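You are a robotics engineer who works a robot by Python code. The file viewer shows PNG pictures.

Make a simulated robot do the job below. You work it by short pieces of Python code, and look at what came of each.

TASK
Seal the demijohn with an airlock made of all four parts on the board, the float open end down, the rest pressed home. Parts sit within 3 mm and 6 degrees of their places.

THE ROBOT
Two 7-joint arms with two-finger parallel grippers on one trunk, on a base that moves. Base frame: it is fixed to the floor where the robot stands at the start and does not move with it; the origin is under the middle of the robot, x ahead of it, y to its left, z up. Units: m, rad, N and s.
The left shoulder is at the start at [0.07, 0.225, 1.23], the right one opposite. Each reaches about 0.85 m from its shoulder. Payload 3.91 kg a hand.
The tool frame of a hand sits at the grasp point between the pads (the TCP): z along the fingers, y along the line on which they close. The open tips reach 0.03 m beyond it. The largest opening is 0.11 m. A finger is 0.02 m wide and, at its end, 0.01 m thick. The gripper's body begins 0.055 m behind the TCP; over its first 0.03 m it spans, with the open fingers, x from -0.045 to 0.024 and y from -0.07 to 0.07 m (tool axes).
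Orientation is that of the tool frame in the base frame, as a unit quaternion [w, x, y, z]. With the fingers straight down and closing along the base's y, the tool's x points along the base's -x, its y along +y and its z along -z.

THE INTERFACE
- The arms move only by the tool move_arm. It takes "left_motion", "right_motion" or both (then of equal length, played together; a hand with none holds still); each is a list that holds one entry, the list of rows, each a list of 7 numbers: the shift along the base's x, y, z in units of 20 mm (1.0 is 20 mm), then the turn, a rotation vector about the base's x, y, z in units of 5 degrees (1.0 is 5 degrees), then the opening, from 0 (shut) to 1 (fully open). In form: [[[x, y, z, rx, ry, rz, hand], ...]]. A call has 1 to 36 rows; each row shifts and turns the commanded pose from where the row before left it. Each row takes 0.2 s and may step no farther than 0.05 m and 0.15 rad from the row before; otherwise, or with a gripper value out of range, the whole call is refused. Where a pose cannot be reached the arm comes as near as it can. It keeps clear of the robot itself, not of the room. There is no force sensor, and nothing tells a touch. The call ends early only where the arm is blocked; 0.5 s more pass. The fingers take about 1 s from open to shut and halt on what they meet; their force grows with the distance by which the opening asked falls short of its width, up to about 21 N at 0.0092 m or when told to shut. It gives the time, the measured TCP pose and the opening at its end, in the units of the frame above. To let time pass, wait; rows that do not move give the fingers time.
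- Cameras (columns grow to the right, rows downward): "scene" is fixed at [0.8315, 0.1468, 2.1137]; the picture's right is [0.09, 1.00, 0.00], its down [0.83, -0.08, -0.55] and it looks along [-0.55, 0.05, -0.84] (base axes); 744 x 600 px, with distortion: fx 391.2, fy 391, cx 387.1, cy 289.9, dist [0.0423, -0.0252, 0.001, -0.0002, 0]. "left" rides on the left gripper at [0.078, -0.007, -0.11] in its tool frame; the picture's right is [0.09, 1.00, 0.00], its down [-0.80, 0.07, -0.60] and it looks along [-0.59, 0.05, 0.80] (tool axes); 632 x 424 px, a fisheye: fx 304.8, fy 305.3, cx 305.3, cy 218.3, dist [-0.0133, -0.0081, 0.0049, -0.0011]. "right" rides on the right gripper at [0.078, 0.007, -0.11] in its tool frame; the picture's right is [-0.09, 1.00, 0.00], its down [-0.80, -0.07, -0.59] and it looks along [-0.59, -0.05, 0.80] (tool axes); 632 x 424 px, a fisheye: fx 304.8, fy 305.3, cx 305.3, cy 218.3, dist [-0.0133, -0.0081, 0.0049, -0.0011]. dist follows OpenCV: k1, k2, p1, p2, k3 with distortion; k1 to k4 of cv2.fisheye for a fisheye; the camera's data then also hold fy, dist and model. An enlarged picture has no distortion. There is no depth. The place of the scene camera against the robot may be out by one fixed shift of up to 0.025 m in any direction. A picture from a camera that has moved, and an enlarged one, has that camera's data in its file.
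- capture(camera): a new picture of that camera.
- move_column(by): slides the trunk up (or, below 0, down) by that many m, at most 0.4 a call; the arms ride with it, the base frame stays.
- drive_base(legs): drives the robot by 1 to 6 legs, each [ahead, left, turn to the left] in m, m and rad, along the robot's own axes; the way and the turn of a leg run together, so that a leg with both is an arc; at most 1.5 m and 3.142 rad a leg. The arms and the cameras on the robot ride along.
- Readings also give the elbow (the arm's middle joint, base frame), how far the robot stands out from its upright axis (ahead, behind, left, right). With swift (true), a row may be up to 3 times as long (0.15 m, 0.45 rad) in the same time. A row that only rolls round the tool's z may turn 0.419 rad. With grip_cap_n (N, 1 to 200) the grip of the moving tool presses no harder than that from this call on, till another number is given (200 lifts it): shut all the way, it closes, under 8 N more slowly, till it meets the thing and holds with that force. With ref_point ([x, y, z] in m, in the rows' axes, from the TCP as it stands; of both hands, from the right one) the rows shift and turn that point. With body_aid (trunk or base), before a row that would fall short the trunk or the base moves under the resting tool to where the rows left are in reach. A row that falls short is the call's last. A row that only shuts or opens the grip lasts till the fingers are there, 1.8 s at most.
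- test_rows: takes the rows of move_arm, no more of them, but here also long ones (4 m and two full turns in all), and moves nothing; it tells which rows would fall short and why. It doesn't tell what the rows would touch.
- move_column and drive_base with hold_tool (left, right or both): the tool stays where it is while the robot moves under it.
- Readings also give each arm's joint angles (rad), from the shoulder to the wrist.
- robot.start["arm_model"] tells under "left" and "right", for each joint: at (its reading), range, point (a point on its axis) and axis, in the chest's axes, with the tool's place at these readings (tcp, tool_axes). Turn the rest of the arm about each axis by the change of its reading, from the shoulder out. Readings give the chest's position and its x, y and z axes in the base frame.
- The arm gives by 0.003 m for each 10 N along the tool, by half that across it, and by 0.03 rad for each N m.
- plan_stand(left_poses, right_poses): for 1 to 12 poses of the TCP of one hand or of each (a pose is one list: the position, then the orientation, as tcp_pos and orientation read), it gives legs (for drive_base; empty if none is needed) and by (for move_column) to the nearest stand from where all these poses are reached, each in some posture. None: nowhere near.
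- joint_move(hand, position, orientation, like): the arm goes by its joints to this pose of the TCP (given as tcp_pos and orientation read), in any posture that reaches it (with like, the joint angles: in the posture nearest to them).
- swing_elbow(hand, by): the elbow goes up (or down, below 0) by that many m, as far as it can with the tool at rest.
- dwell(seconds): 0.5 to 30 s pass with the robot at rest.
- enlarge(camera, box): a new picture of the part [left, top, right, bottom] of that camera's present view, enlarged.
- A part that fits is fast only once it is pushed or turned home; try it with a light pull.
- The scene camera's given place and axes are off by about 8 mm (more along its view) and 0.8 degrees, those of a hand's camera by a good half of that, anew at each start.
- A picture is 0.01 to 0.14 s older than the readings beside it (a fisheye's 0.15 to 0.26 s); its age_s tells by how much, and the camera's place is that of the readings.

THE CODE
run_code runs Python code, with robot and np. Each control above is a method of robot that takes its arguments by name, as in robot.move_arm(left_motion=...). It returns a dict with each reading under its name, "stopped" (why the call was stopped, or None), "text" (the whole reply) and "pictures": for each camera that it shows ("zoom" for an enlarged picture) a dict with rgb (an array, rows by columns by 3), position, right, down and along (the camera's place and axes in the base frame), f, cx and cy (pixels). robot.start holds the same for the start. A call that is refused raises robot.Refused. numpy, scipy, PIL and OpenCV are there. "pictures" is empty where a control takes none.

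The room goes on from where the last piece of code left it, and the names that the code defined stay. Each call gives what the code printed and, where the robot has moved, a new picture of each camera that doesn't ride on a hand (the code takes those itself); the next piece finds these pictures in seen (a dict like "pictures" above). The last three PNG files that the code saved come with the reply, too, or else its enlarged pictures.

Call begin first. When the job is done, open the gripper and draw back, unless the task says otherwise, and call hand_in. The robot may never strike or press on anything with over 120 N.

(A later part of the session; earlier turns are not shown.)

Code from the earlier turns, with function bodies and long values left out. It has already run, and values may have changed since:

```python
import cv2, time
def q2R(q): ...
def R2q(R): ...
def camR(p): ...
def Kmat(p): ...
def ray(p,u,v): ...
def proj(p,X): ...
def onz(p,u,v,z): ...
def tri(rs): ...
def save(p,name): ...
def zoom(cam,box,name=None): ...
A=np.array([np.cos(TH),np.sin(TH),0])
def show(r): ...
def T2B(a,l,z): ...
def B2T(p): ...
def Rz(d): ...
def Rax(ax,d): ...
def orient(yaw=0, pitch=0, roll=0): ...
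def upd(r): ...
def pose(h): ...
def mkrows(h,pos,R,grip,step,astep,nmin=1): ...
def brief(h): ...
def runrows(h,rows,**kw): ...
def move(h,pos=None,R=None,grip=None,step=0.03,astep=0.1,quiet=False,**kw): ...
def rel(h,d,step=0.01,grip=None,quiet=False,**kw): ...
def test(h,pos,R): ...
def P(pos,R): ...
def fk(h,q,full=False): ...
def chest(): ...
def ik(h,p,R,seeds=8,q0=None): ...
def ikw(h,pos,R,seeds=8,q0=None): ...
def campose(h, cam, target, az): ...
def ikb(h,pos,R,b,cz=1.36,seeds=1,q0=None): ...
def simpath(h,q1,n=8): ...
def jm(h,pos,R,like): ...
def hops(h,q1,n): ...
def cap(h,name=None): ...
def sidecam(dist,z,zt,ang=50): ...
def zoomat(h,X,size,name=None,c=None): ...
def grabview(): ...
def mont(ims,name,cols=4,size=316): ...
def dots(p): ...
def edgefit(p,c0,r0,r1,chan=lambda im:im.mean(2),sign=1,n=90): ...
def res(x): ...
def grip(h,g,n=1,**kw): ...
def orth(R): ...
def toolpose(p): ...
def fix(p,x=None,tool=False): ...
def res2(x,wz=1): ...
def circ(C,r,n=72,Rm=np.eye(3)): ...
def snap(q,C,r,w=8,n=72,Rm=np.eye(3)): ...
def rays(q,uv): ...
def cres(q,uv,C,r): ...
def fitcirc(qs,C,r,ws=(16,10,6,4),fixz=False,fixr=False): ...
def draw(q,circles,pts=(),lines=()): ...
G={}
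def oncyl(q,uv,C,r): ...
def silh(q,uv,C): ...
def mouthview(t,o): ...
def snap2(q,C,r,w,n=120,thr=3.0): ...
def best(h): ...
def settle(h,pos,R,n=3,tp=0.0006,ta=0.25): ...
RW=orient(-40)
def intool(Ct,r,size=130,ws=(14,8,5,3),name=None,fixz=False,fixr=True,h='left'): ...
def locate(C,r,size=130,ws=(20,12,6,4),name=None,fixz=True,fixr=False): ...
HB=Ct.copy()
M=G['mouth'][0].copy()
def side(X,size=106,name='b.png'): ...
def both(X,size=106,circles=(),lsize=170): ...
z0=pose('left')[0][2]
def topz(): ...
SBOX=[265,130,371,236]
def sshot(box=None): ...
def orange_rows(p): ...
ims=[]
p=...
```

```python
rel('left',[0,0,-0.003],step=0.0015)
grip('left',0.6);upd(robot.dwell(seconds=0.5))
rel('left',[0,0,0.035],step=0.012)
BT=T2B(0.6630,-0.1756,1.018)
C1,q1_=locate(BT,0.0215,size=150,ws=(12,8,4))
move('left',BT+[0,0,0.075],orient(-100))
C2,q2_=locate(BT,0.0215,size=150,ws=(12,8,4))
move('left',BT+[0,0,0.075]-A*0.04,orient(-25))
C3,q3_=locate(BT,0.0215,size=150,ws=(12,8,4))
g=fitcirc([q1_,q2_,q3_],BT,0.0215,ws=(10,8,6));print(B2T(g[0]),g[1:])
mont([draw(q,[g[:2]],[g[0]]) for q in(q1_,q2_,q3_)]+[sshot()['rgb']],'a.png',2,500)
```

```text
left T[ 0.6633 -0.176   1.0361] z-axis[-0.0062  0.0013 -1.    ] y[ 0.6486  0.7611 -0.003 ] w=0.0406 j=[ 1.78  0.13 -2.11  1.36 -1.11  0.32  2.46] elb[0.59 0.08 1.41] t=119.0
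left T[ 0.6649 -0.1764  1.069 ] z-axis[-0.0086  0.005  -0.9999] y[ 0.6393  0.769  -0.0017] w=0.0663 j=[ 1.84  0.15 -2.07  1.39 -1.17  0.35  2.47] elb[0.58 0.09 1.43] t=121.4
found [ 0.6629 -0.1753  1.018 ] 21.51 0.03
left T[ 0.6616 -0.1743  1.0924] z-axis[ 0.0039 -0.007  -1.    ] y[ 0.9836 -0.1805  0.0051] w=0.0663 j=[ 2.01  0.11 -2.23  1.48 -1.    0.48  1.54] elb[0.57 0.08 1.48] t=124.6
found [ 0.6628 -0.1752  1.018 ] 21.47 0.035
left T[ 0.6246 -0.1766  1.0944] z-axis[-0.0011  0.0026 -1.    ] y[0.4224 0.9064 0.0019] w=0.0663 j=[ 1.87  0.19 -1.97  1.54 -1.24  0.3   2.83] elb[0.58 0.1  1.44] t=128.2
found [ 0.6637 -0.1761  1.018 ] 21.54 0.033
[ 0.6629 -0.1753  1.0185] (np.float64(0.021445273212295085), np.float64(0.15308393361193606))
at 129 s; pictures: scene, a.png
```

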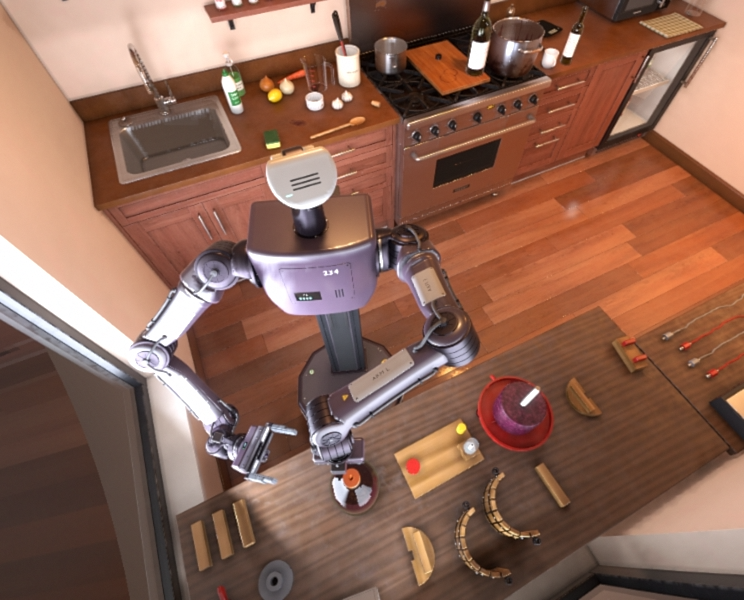

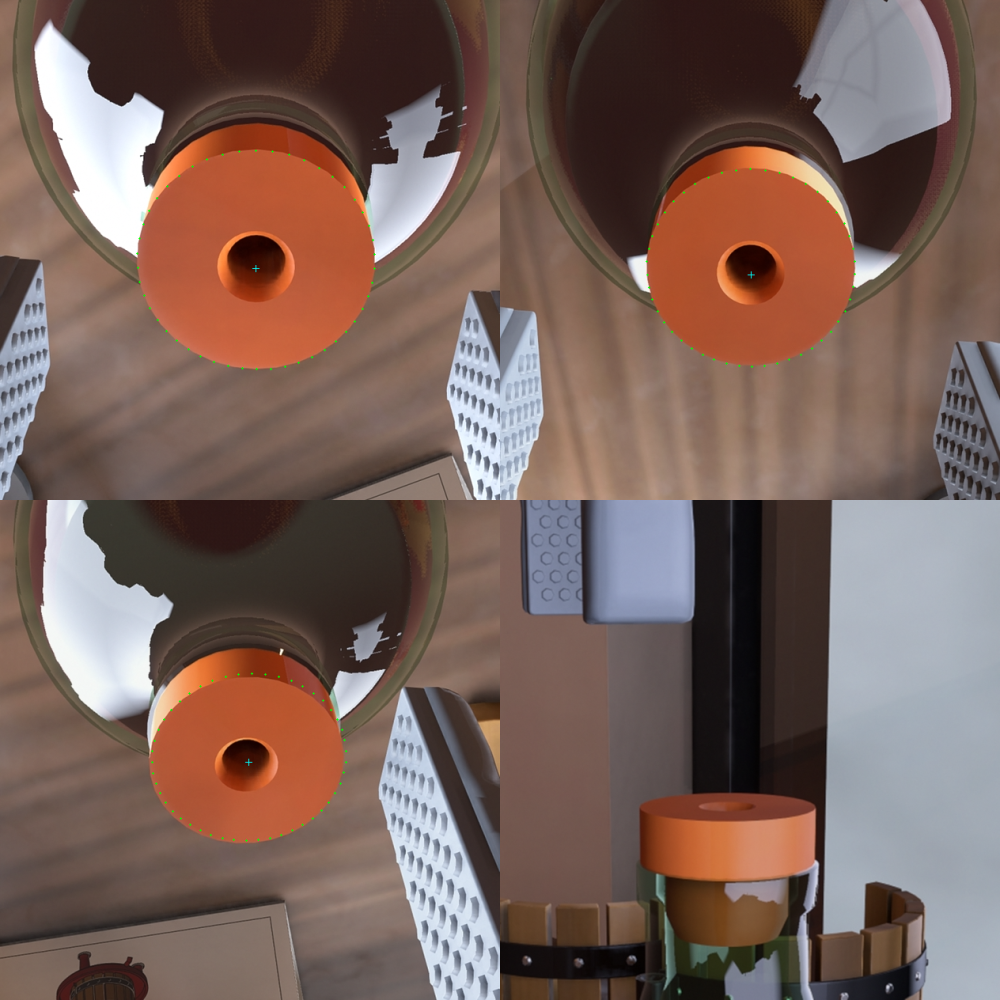

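```python
BT=T2B(0.6630,-0.1755,1.0183)
move('left',T2B(0.66,-0.10,1.13),RW)
move('left',T2B(0.70,0.12,1.08),RW)
Pc=G['cup'][0].copy()
move('left',Pc+[0,0,0.08],RW)
move('left',Pc+[0,0,0.05],RW,step=0.015)
Pc1,q=locate(Pc,0.0183,size=170,name='a.png',ws=(14,10,8))
c=cap('left','l.png')
```

```text
left T[ 0.6589 -0.097   1.1303] z-axis[ 0.0042 -0.0047 -1.    ] y[ 0.6393  0.769  -0.001 ] w=0.0663 j=[ 2.    0.43 -2.04  1.7  -1.24  0.35  2.47] elb[0.58 0.18 1.47] t=130.0
left T[0.7008 0.1167 1.0792] z-axis[-0.001  -0.0017 -1.    ] y[ 0.6471  0.7624 -0.002 ] w=0.0663 j=[ 2.1   1.   -2.31  1.85 -1.22  0.19  2.  ] elb[0.53 0.34 1.43] t=132.2
left T[0.7196 0.1861 0.9543] z-axis[-0.001  -0.0017 -1.    ] y[ 0.6471  0.7624 -0.002 ] w=0.0663 j=[ 1.68  1.11 -2.17  1.61 -1.06  0.03  1.72] elb[0.53 0.36 1.36] t=134.4
left T[0.7202 0.1861 0.9241] z-axis[ 0.0013  0.0062 -1.    ] y[0.6393 0.7689 0.0056] w=0.0663 j=[ 1.6   1.06 -2.18  1.56 -0.99  0.01  1.73] elb[0.54 0.35 1.35] t=135.4
found [0.7201 0.1855 0.8743] 18.08 0.276
at 136 s; pictures: scene, a.png, l.png
```

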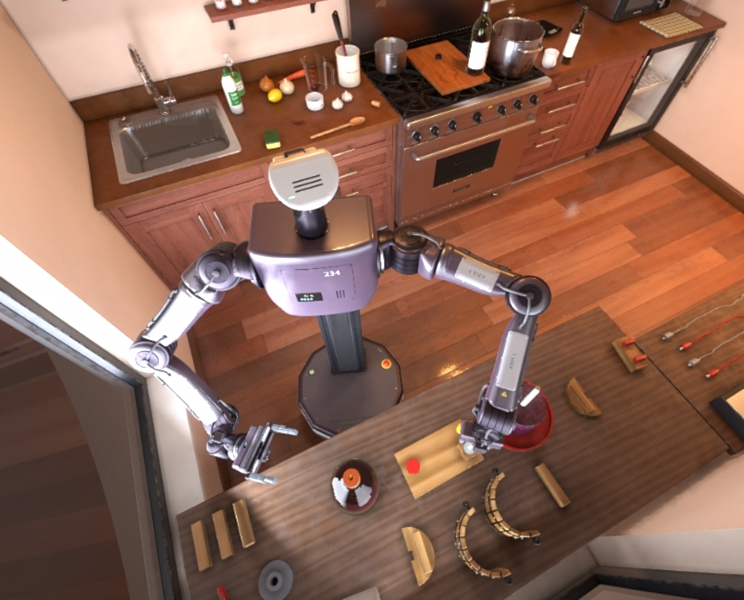

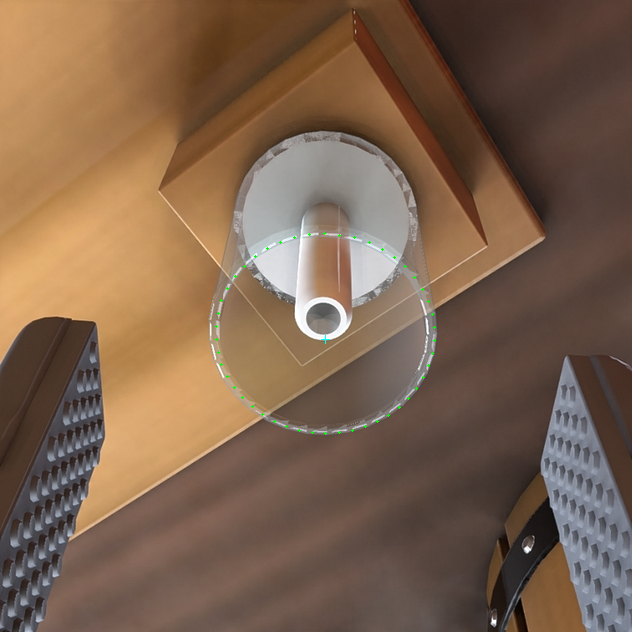

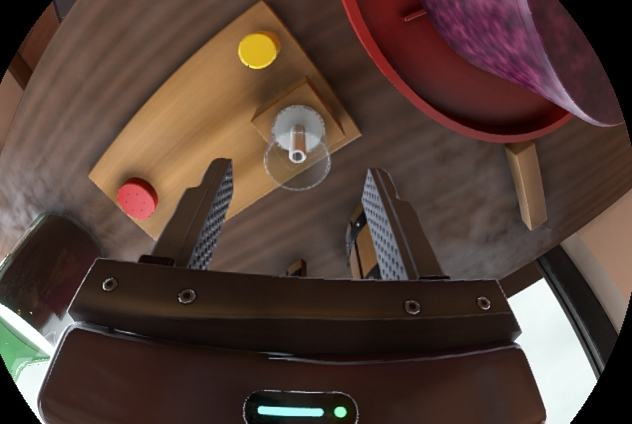

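```python
move('left',Pc+[0,0,0.033],RW,step=0.008)
p,R=best('left');Ct,q=intool(R.T@(Pc-p),0.0182,size=150,ws=(14,10,8),fixz=True,fixr=False)
if np.linalg.norm(Ct[:2])<0.004:
    move('left',Pc+[0,0,0.005],RW,step=0.007)
    settle('left',Pc+[0,0,0.005],RW,n=2)
    p,R=best('left');Ct,q=intool(R.T@(Pc-p),0.0182,size=190,ws=(14,10,8),fixz=True,fixr=False,name='a.png')
```

```text
left T[0.721  0.1842 0.9089] z-axis[-0.0037 -0.0025 -1.    ] y[ 0.6378  0.7702 -0.0043] w=0.0663 j=[ 1.55  1.03 -2.17  1.52 -0.95  0.02  1.72] elb[0.54 0.34 1.34] t=136.7
in tool mm [ 1.91 -0.33 33.74] 17.68 0.198
left T[0.7198 0.1853 0.8779] z-axis[ 0.0048  0.0042 -1.    ] y[0.6438 0.7652 0.0062] w=0.0663 j=[ 1.43  1.   -2.13  1.45 -0.89 -0.    1.69] elb[0.55 0.34 1.32] t=138.1
 err mm [ 0.1 -0.6  1.7] deg [-0.17  0.25  0.13]
 err mm [ 0.1 -0.  -1.2] deg [ 0.38 -0.01  0.13]
in tool mm [-2.49  0.29  6.22] 18.24 0.238
at 139 s; pictures: scene, a.png
```

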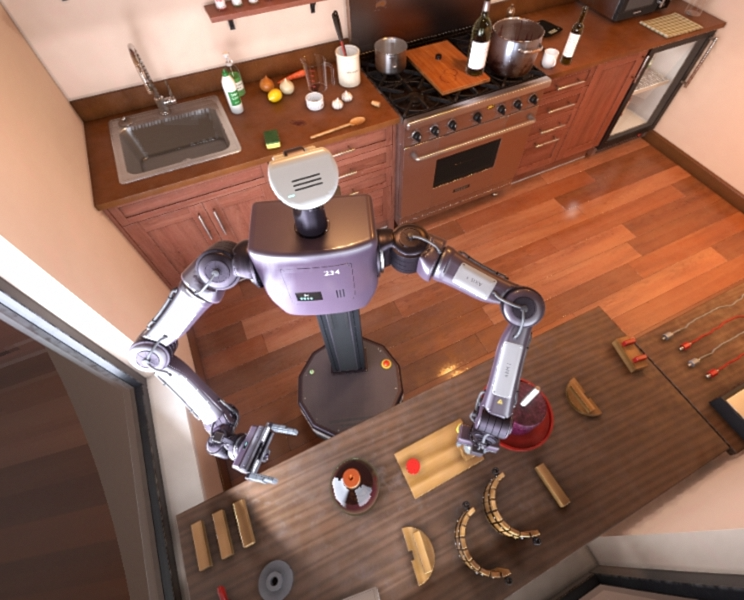

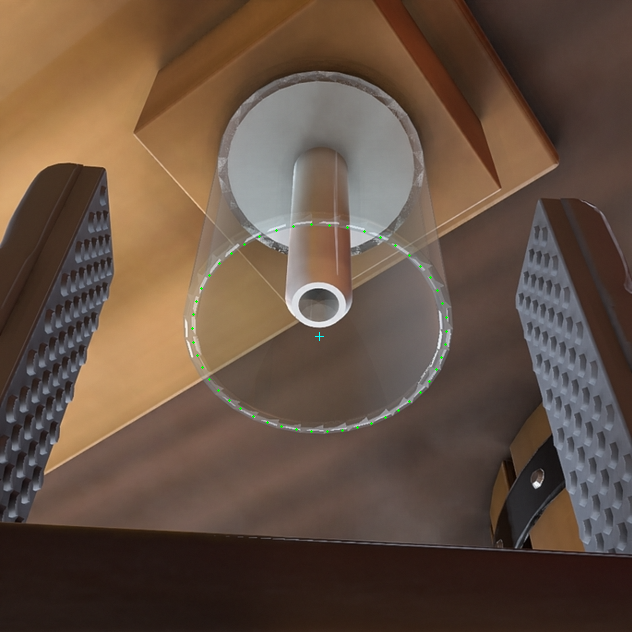

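```python
rel('left',RW[:,0]*-0.001,step=0.002)
grip('left',0.39);grip('left',0.0);upd(robot.dwell(seconds=0.5));print(brief('left'))
rel('left',[0,0,0.008],step=0.002)
c=cap('left');a1=zoomat('left',Pc,190,None,fix(c))
rel('left',[0,0,0.045],step=0.005)
upd(robot.dwell(seconds=0.5))
c=cap('left');a2=zoomat('left',Pc+[0,0,0.03],230,None,fix(c))
b=zoomat('right',Pc+[0,0,0.0],90,None)
mont([a1,a2,b],'a.png',3,520)
```

```text
left T[0.7202 0.1847 0.8808] z-axis[ 0.0004 -0.0072 -1.    ] y[ 0.6456  0.7637 -0.0052] w=0.0663 j=[ 1.44  1.   -2.12  1.44 -0.89  0.01  1.69] elb[0.55 0.34 1.32] t=138.9
left T[0.7209 0.185  0.8811] z-axis[-0.0051 -0.0086 -1.    ] y[ 0.6438  0.7651 -0.0099] w=0.0364 j=[ 1.43  1.   -2.12  1.44 -0.89  0.01  1.68] elb[0.55 0.33 1.32] t=141.3
left T[0.7212 0.1839 0.8879] z-axis[-0.0051 -0.0086 -1.    ] y[ 0.6438  0.7651 -0.0099] w=0.0364 j=[ 1.45  1.01 -2.12  1.46 -0.92  0.01  1.68] elb[0.55 0.34 1.33] t=142.5
left T[0.7218 0.1837 0.9332] z-axis[-0.0023 -0.0079 -1.    ] y[ 0.6438  0.7651 -0.0075] w=0.0364 j=[ 1.54  1.09 -2.08  1.55 -1.03  0.    1.69] elb[0.54 0.36 1.34] t=144.6
at 145 s; pictures: scene, a.png
```

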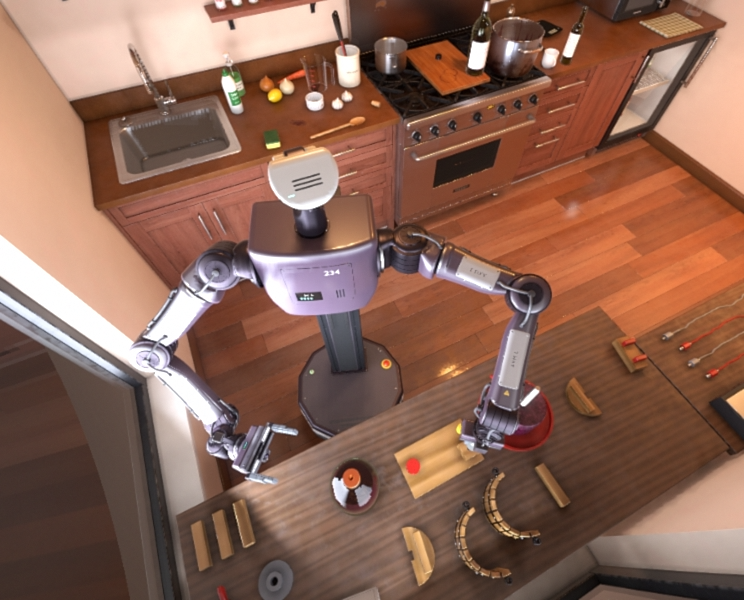

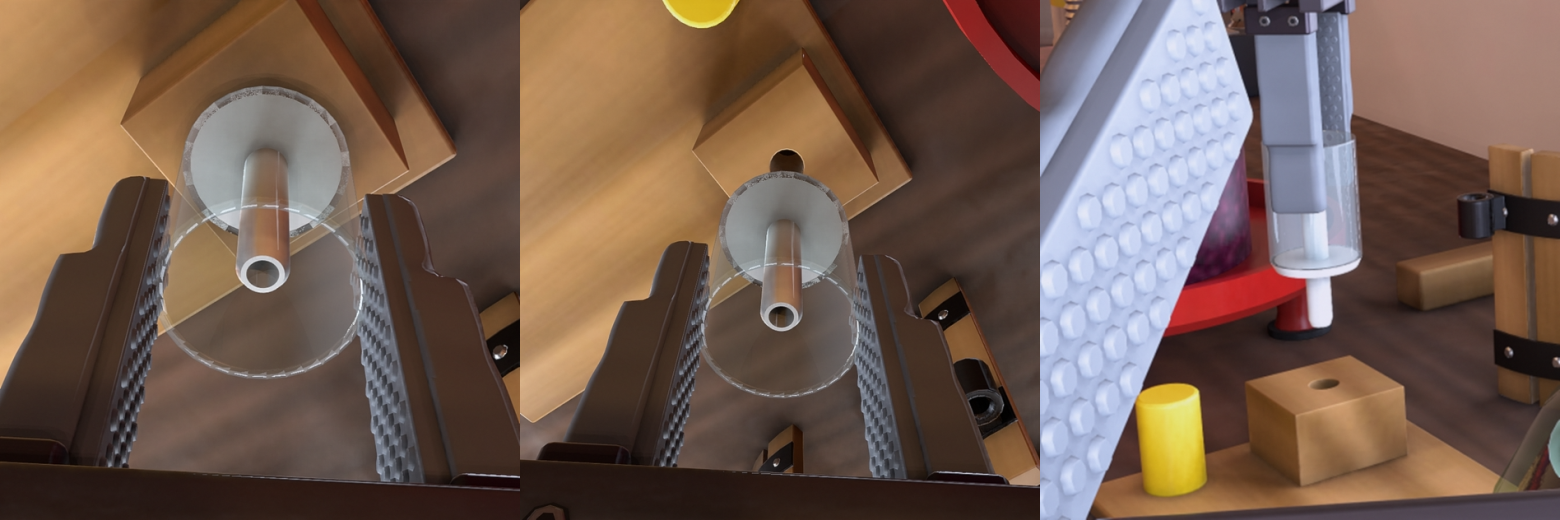

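```python
move('left',T2B(0.71,0.15,1.08),RW)
move('left',T2B(0.69,0.05,1.17),RW)
move('left',BT+[0,0,0.15],RW)
move('left',BT+[0,0,0.115],RW,step=0.012)
settle('left',BT+[0,0,0.115],RW,n=2)
ql,qr=both(BT+[0,0,0.04],size=130,circles=[(BT,0.0215)],lsize=200)
```

```text
left T[0.7094 0.1508 1.0812] z-axis[ 0.0068  0.0076 -0.9999] y[0.6423 0.7664 0.0102] w=0.0364 j=[ 1.94  1.13 -2.08  1.8  -1.38  0.1   1.87] elb[0.52 0.36 1.4 ] t=146.8
left T[0.6903 0.0496 1.1702] z-axis[ 0.0024 -0.0037 -1.    ] y[ 0.6438  0.7652 -0.0013] w=0.0364 j=[ 2.23  0.82 -2.18  1.86 -1.35  0.38  2.16] elb[0.54 0.3  1.48] t=148.4
left T[ 0.6622 -0.1753  1.1678] z-axis[-0.0045  0.0003 -1.    ] y[ 0.6423  0.7664 -0.0026] w=0.0364 j=[ 2.07  0.16 -2.04  1.43 -1.25  0.54  2.47] elb[0.56 0.1  1.49] t=151.2
left T[ 0.6639 -0.1767  1.1336] z-axis[-0.0045  0.0003 -1.    ] y[ 0.6423  0.7664 -0.0026] w=0.0364 j=[ 2.    0.16 -2.06  1.43 -1.22  0.48  2.48] elb[0.57 0.1  1.47] t=152.3
 err mm [-1.1  1.5 -0.3] deg [-0.04 -0.24 -0.01]
 err mm [ 0.7 -2.1 -0.3] deg [ 0.09  0.23 -0.01]
at 154 s; pictures: scene, a.png
```

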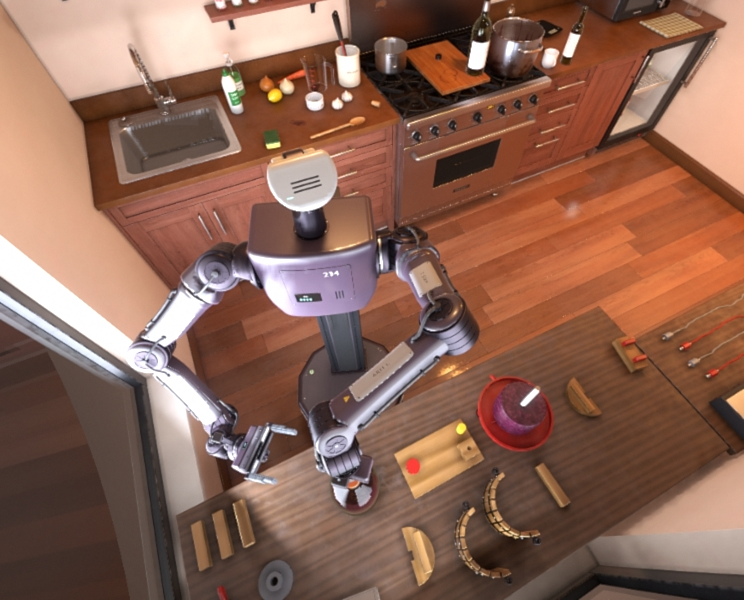

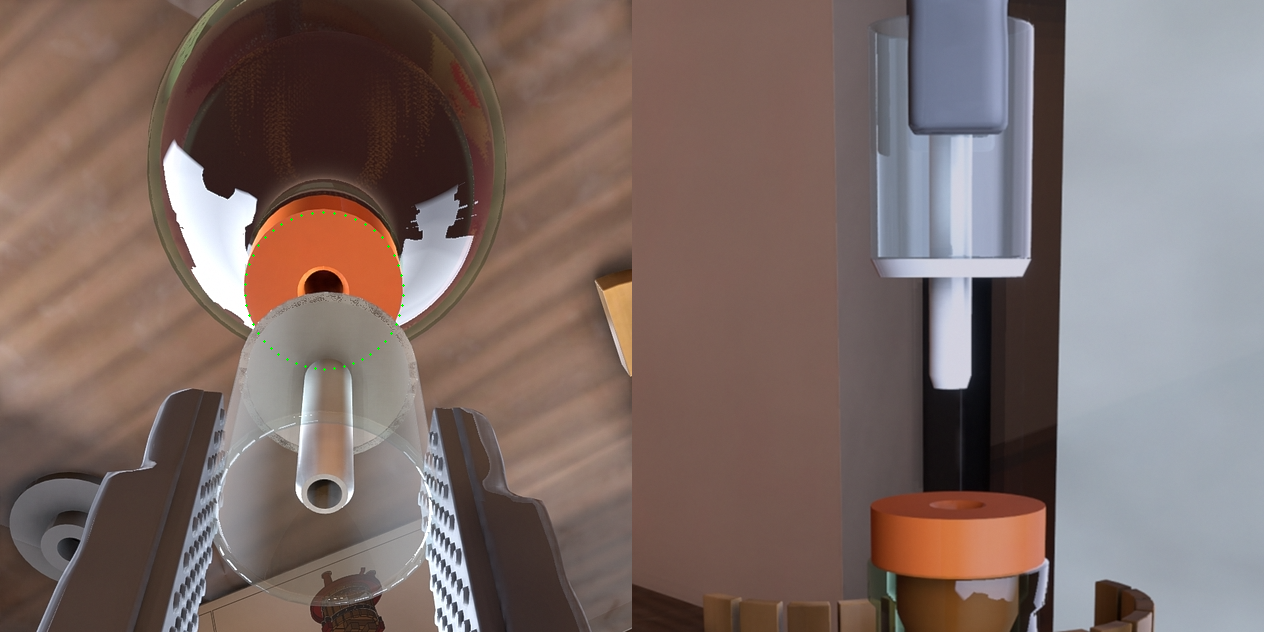

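```python
def tview(q):
    # picture with calibrated pose in tool frame
    return fix(q,tool=True)
def onx(qt,u,v,x=0):
    o,d=ray(qt,u,v);return (o+d*(x-o[0])/d[0])*1000
qt=tview(ql)
print('tube top',onx(qt,324,494),'tube base',onx(qt,328,383),'hole',onx(qt,323,288,-0.0018))
e,_=edgefit(ql,(324,494),10,26,sign=1);print(e,onx(qt,*e[0]))
p,R=best('left')
g=fitcirc([qt],R.T@(BT-p),0.0215,ws=(8,5,3),fixr=True,fixz=True);print('bung in tool',g[0]*1000,g[2])
g2=fitcirc([qt],np.array([0,0,0.0575]),0.0172,ws=(10,6,3),fixz=True);print('floor in tool',g2[0]*1000,g2[1:])
save(draw(qt,[g[:2],g2[:2]],[g[0],g2[0],[0,0,0.088]]),'b.png')
```

```text
tube top [ 0.     -0.0768 14.3003] tube base [ 0.      0.1892 57.9803] hole [ -1.8     -1.6991 122.119 ]
((324.0802307128906, 493.51220703125), (29.38167953491211, 34.97999572753906), 92.50447845458984) [ 0.     -0.0651 14.4553]
bung in tool [ -0.4879  -1.643  115.4205] 0.08109291791048509
floor in tool [ 0.9044  0.0119 57.5   ] (np.float64(0.019048377021828707), np.float64(0.0598647569955979))
at 154 s; pictures: b.png
```

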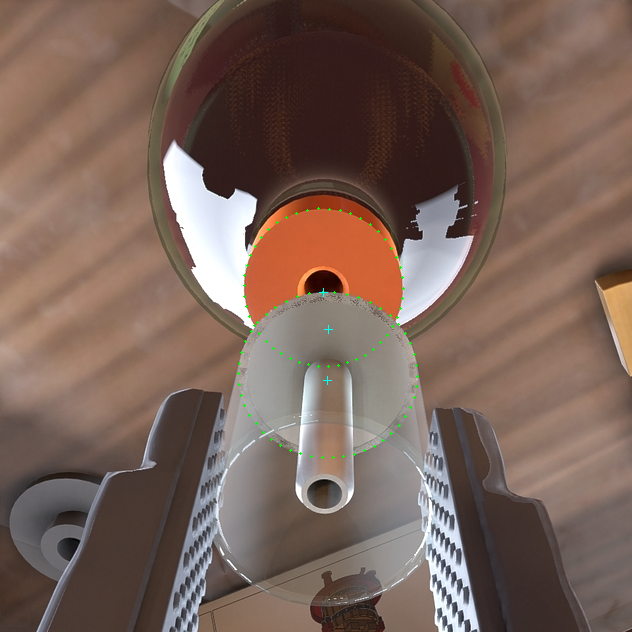

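```python
def ycheck(C,r,size=170,ws=(12,8,4)):
    p,R=best('left');Ct,q=intool(R.T@(C-p),r,size=size,ws=ws,fixz=True);return Ct,q
def dual(C,r,sbox,**kw):
    upd(robot.dwell(seconds=0.5))
    Ct,q=ycheck(C,r,**kw);s=sshot(sbox)
    mont([draw(q,[(Ct,r)],[Ct]),s],'a.png',2,632);return Ct,q,s
rel('left',RW@np.array([-0.0016,-0.0015,0.023]),step=0.005)
Ct,q,s=dual(BT,0.0215,[280,140,360,220])
```

```text
left T[ 0.6627 -0.1769  1.1109] z-axis[ 0.0045 -0.0003 -1.    ] y[0.6438 0.7652 0.0026] w=0.0364 j=[ 1.96  0.15 -2.09  1.44 -1.16  0.44  2.5 ] elb[0.58 0.09 1.46] t=155.5
in tool mm [ 0.07  0.28 93.11] 21.5 0.041
at 156 s; pictures: scene, a.png
```

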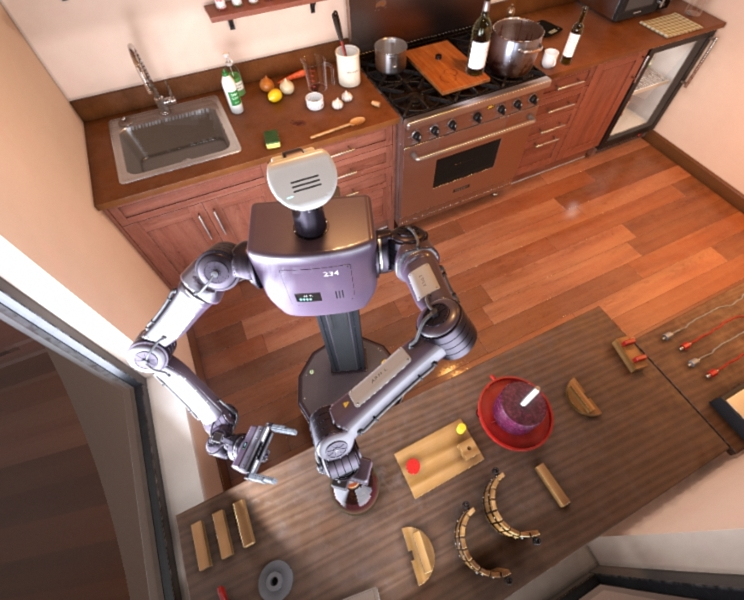

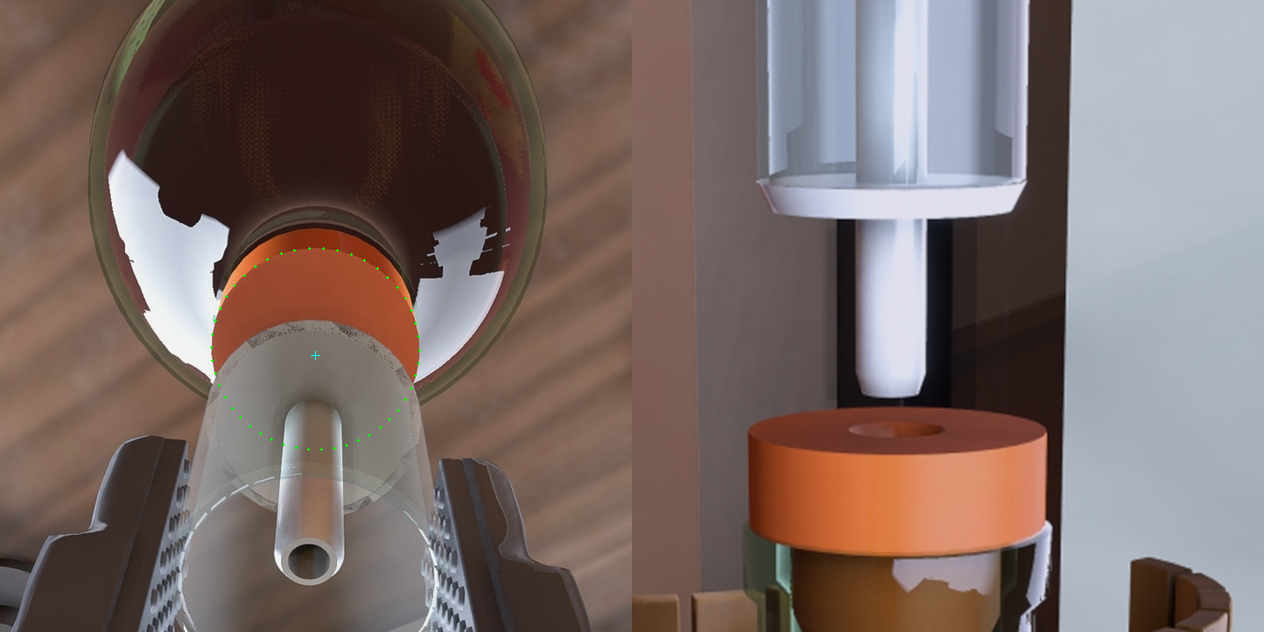

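```python
rel('left',RW@np.array([-0.0007,0.0002,0.003]),step=0.003)
z0=best('left')[0][2];print(z0)
rel('left',[0,0,-0.011],step=0.002)
Ct,q,s=dual(BT,0.0215,[280,140,360,220]);print(best('left')[0][2]-z0)
```

```text
left T[ 0.6639 -0.1759  1.1078] z-axis[ 0.0045 -0.0003 -1.    ] y[0.6438 0.7652 0.0026] w=0.0364 j=[ 1.96  0.15 -2.09  1.44 -1.16  0.43  2.5 ] elb[0.57 0.1  1.46] t=156.8
1.1079452659285298
left T[ 0.6626 -0.1767  1.0966] z-axis[ 0.0027  0.0007 -1.    ] y[0.6438 0.7652 0.0023] w=0.0364 j=[ 1.94  0.14 -2.1   1.43 -1.15  0.42  2.5 ] elb[0.58 0.1  1.45] t=158.5
in tool mm [ 1.73  0.3  76.66] 21.5 0.082
-0.012978767556402815
at 159 s; pictures: scene, a.png
```

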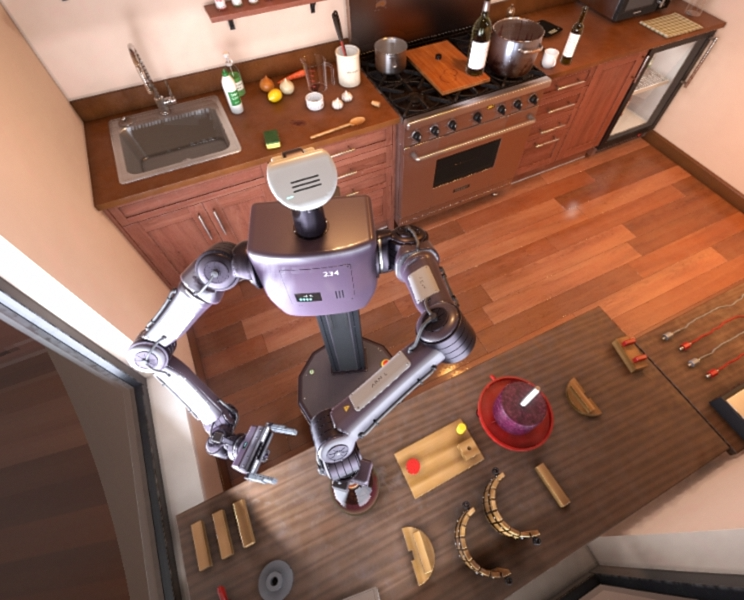

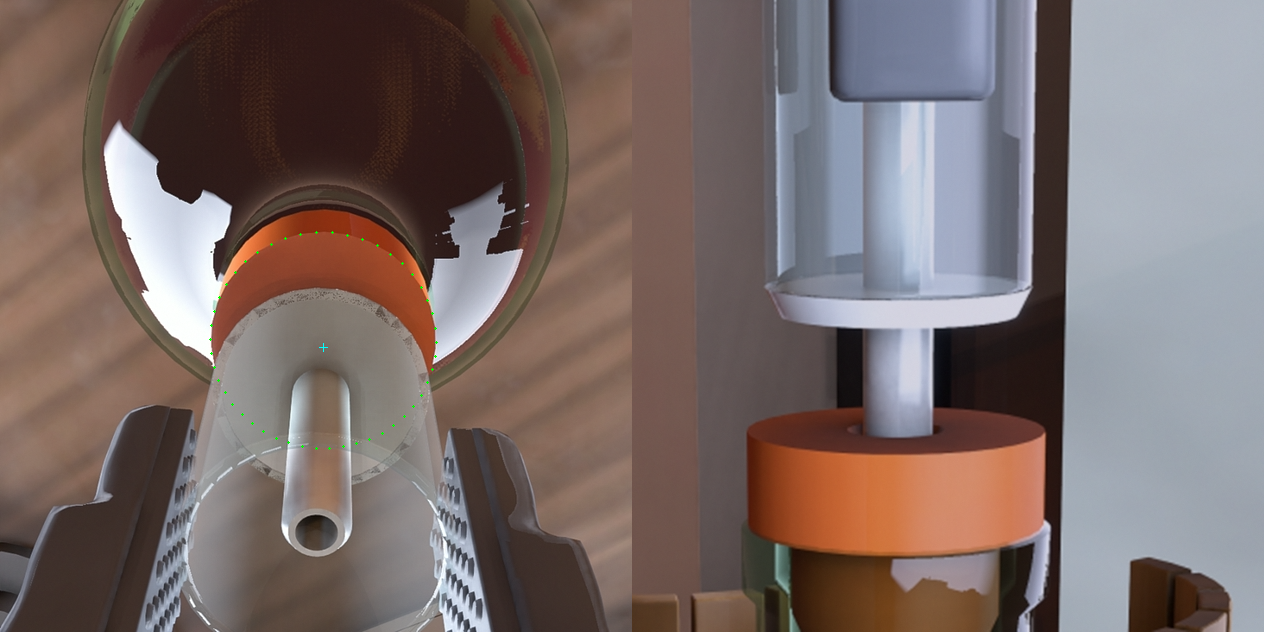

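```python
z1=pose('left')[0][2];ims=[]
for d in (-0.010,-0.005,-0.004):
    rel('left',[0,0,d],step=0.002);upd(robot.dwell(seconds=0.5));ims.append(sshot([280,140,360,220]));print(best('left')[0][2]-z1)
mont(ims,'a.png',3,520)
```

```text
left T[ 0.6633 -0.1773  1.0851] z-axis[ 0.0017 -0.001  -1.    ] y[0.6423 0.7664 0.0003] w=0.0364 j=[ 1.92  0.14 -2.1   1.42 -1.14  0.4   2.5 ] elb[0.58 0.09 1.45] t=160.2
-0.00963785197944067
left T[ 0.6631 -0.1771  1.0818] z-axis[ 0.0035 -0.002  -1.    ] y[0.6438 0.7652 0.0007] w=0.0364 j=[ 1.91  0.15 -2.1   1.43 -1.13  0.39  2.5 ] elb[0.58 0.09 1.45] t=161.8
-0.014364899451577484
left T[ 0.6647 -0.1756  1.0799] z-axis[ 0.0024 -0.0037 -1.    ] y[ 0.6453  0.7639 -0.0013] w=0.0364 j=[ 1.9   0.14 -2.1   1.42 -1.13  0.39  2.5 ] elb[0.58 0.09 1.45] t=162.8
-0.01567033958119679
at 163 s; pictures: scene, a.png
```

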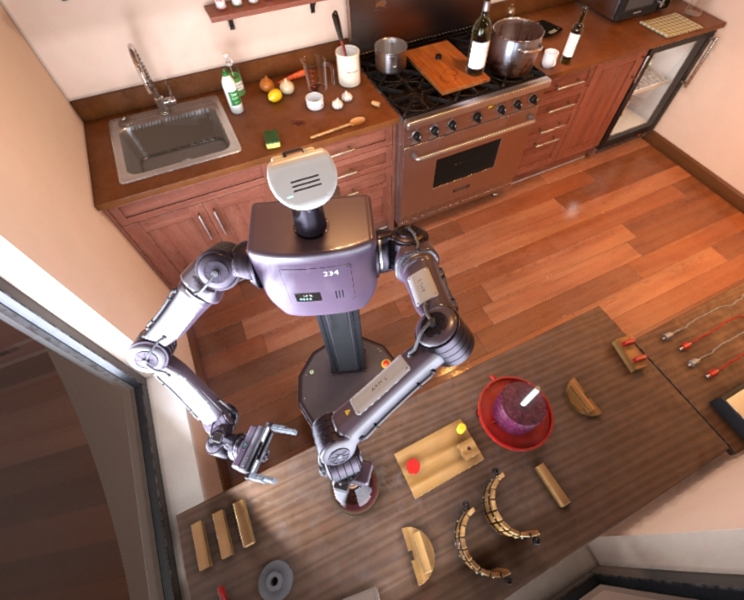

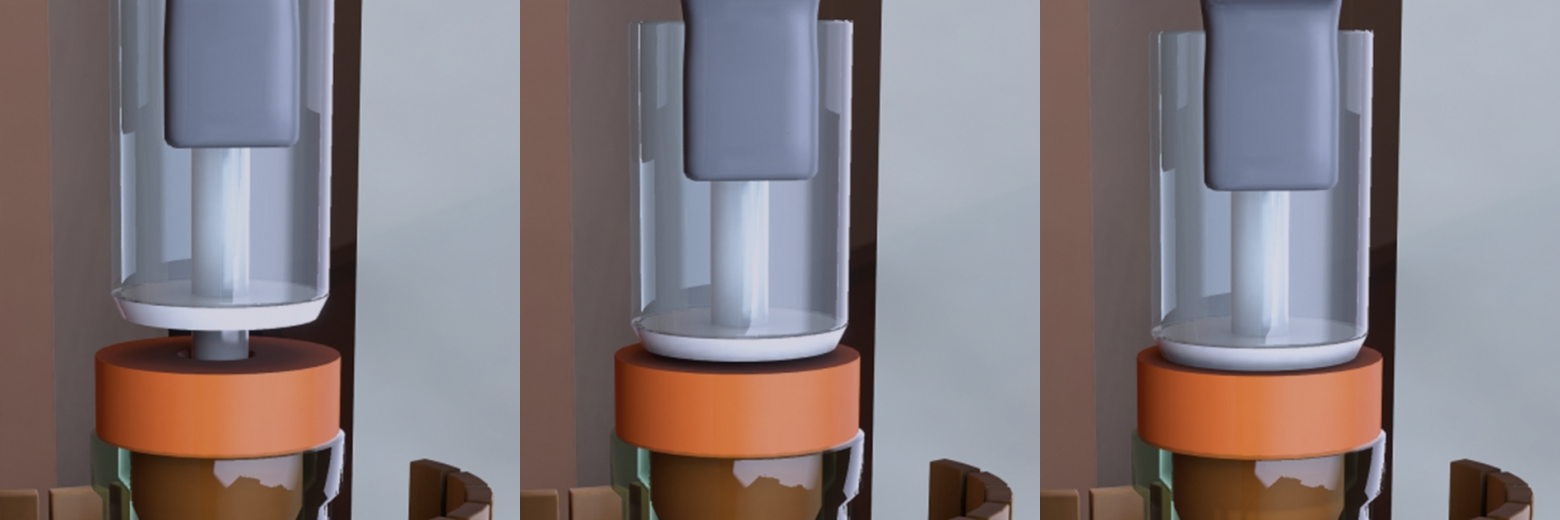

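```python
ims=[]
for d in (-0.004,0.0065,0.0025):
    rel('left',[0,0,d],step=0.0015);upd(robot.dwell(seconds=0.5));ims.append(sshot([290,165,350,225]));print(best('left')[0][2]-z1)
mont(ims,'a.png',3,520)
```

```text
left T[ 0.6647 -0.1757  1.0798] z-axis[ 0.0035 -0.002  -1.    ] y[0.6438 0.7652 0.0007] w=0.0364 j=[ 1.9   0.14 -2.11  1.41 -1.13  0.39  2.5 ] elb[0.58 0.09 1.44] t=164.1
-0.015744446375571153
left T[ 0.6643 -0.1756  1.0799] z-axis[ 0.0062 -0.0013 -1.    ] y[0.6438 0.7652 0.003 ] w=0.0364 j=[ 1.9   0.15 -2.1   1.43 -1.13  0.38  2.5 ] elb[0.58 0.09 1.44] t=165.9
-0.015687047944371146
left T[ 0.6628 -0.1762  1.0828] z-axis[ 0.0062 -0.0013 -1.    ] y[0.6438 0.7652 0.003 ] w=0.0364 j=[ 1.9   0.15 -2.1   1.43 -1.14  0.38  2.5 ] elb[0.58 0.09 1.45] t=167.0
-0.012493415008704156
at 168 s; pictures: scene, a.png
```

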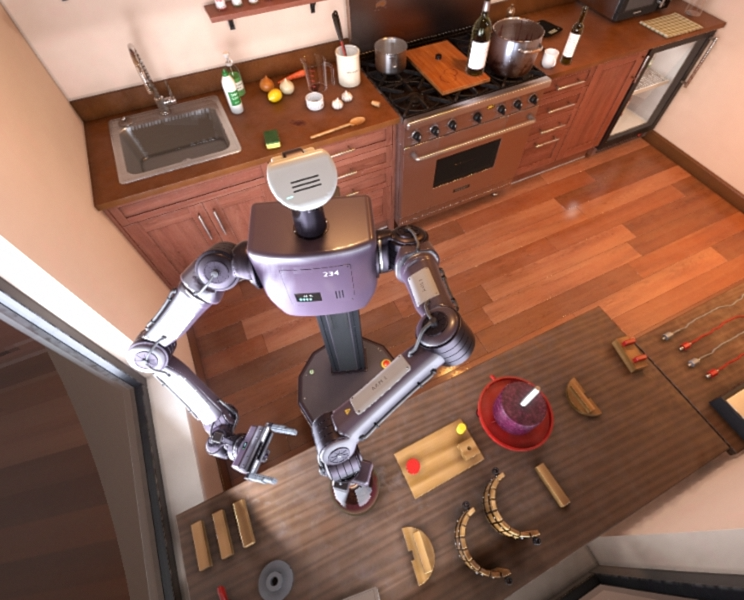

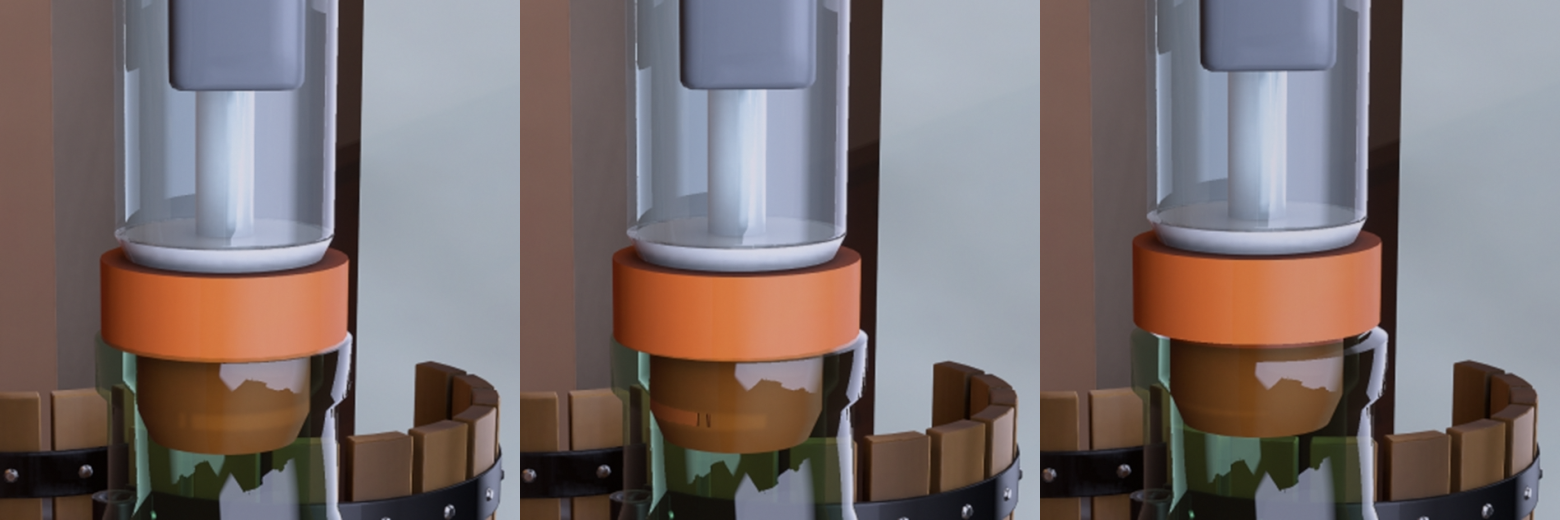

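```python
SB2=[290,165,350,225]
ref=ims[1]
def gray(p): return cv2.GaussianBlur(cv2.cvtColor(np.asarray(p['rgb']),cv2.COLOR_RGB2GRAY).astype(np.float32),(0,0),1.2)
def track(ref,p,box,m=45):
    x0,y0,x1,y1=box;t=gray(ref)[y0:y1,x0:x1];g=gray(p)
    X0,Y0=max(0,x0-m),max(0,y0-m);r=cv2.matchTemplate(g[Y0:y1+m,X0:x1+m],t,cv2.TM_CCOEFF_NORMED)
    j,i=np.unravel_index(np.argmax(r),r.shape);dy=0
    if 0<j<r.shape[0]-1: dy=0.5*(r[j-1,i]-r[j+1,i])/(r[j-1,i]-2*r[j,i]+r[j+1,i])
    return np.array([X0+i-x0,Y0+j+dy-y0])
def state(p):
    bg=track(ref,p,(440,470,600,600));b=track(ref,p,(95,285,135,345));f=track(ref,p,(180,70,250,130))
    return 'bung up %.2f finger up %.2f mm'%(-(b[1]-bg[1])/6.95,-(f[1]-bg[1])/6.95)
print([state(p) for p in ims])
cmd=-14.0
for i in range(13):
    rel('left',[0,0,-0.001],quiet=True);cmd-=1;upd(robot.dwell(seconds=0.5));p=sshot(SB2);print(cmd,state(p),round((pose('left')[0][2]-z1)*1000,1))
save(p,'a.png')
```

```text
['bung up -0.23 finger up -0.22 mm', 'bung up -0.00 finger up -0.00 mm', 'bung up 2.65 finger up 3.06 mm']
-15.0 bung up 1.85 finger up 2.11 mm -13.2
-16.0 bung up 1.02 finger up 1.17 mm -15.4
-17.0 bung up 0.20 finger up 0.19 mm -16.5
-18.0 bung up -0.07 finger up -0.03 mm -16.7
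-19.0 bung up -0.13 finger up -0.08 mm -16.7
-20.0 bung up -0.14 finger up -0.14 mm -16.7
-21.0 bung up -0.16 finger up -0.16 mm -16.8
-22.0 bung up -0.13 finger up -0.13 mm -16.8
-23.0 bung up -0.22 finger up -0.27 mm -16.8
-24.0 bung up -0.23 finger up -0.35 mm -16.8
-25.0 bung up -0.27 finger up -0.41 mm -16.8
-26.0 bung up -0.37 finger up -0.53 mm -16.8
-27.0 bung up -0.35 finger up -0.53 mm -16.8
at 179 s; pictures: scene, a.png
```

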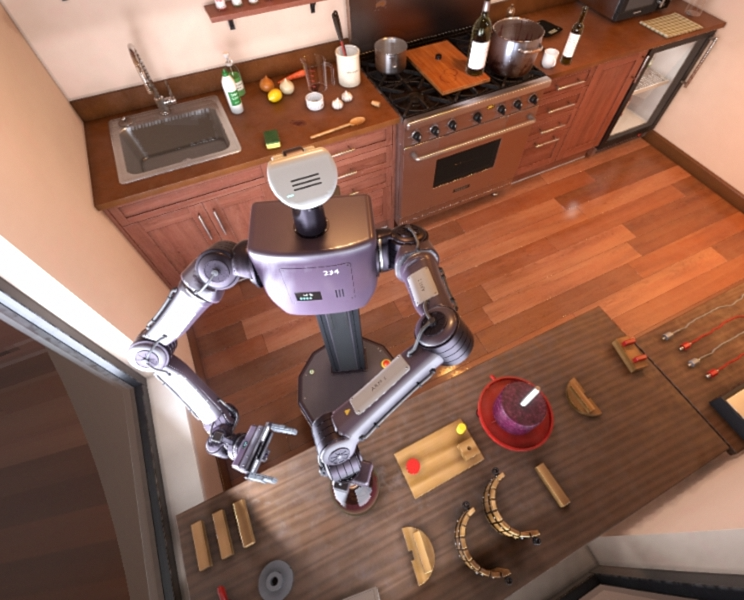

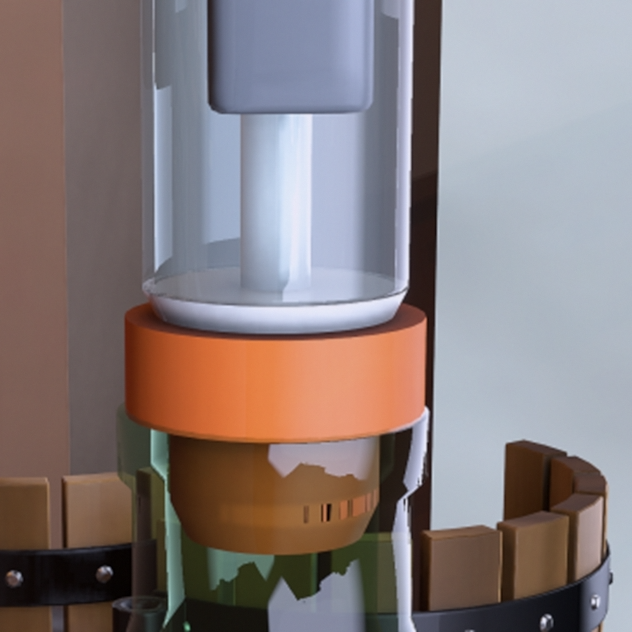

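```python
for d in (7,2,0.8,0.5,0.5,0.5):
    rel('left',[0,0,d/1000],quiet=True,step=0.002);cmd+=d;upd(robot.dwell(seconds=0.5));p=sshot(SB2);print(round(cmd,1),state(p),round((pose('left')[0][2]-z1)*1000,1))
save(p,'a.png')
```

```text
-20.0 bung up -0.34 finger up -0.38 mm -16.8
-18.0 bung up -0.13 finger up -0.29 mm -16.7
-17.2 bung up 0.17 finger up 0.05 mm -16.4
-16.7 bung up 0.59 finger up 0.50 mm -15.1
-16.2 bung up 0.49 finger up 0.46 mm -15.2
-15.7 bung up 1.72 finger up 1.81 mm -13.9
at 185 s; pictures: scene, a.png
```

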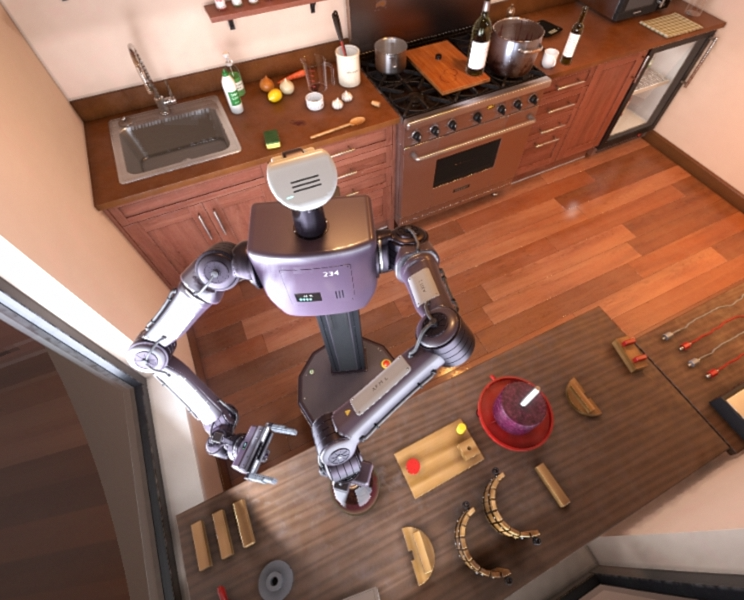

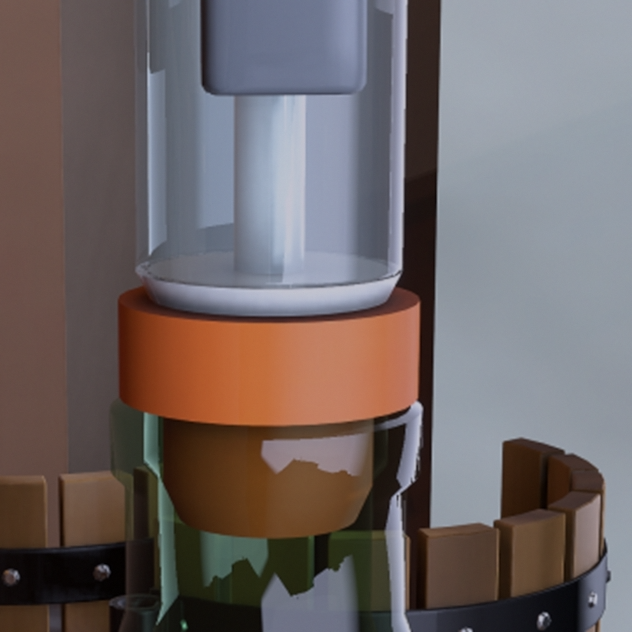

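```python
rel('left',[0,0,-0.003],quiet=True,step=0.001);cmd-=3
p,R=campose('right',T2B(0.663-0.29*np.cos(np.radians(50)),-0.1755-0.29*np.sin(np.radians(50)),1.008),T2B(0.663,-0.1755,0.995),180)
print(test('right',p,R))
move('right',p,R,step=0.015)
upd(robot.dwell(seconds=0.5))
c=cap('right','r.png');u,v=proj(c,T2B(0.663,-0.1755,1.01))[0];print(u,v)
SB3=[int(u-40),int(v-40),int(u+40),int(v+40)]
s=sshot(SB3);save(s,'a.png')
```

```text
every row is in reach
right T[ 0.5645 -0.2922  1.0032] z-axis[0.5335 0.6357 0.5579] y[ 0.7341 -0.6756  0.0677] w=0.1099 j=[ 0.35  0.44 -1.14  0.9   1.2   1.36 -1.56] elb[ 0.21 -0.4   1.1 ] t=187.4
305.5379435870507 201.51270218318945
at 188 s; pictures: scene, r.png, a.png
```

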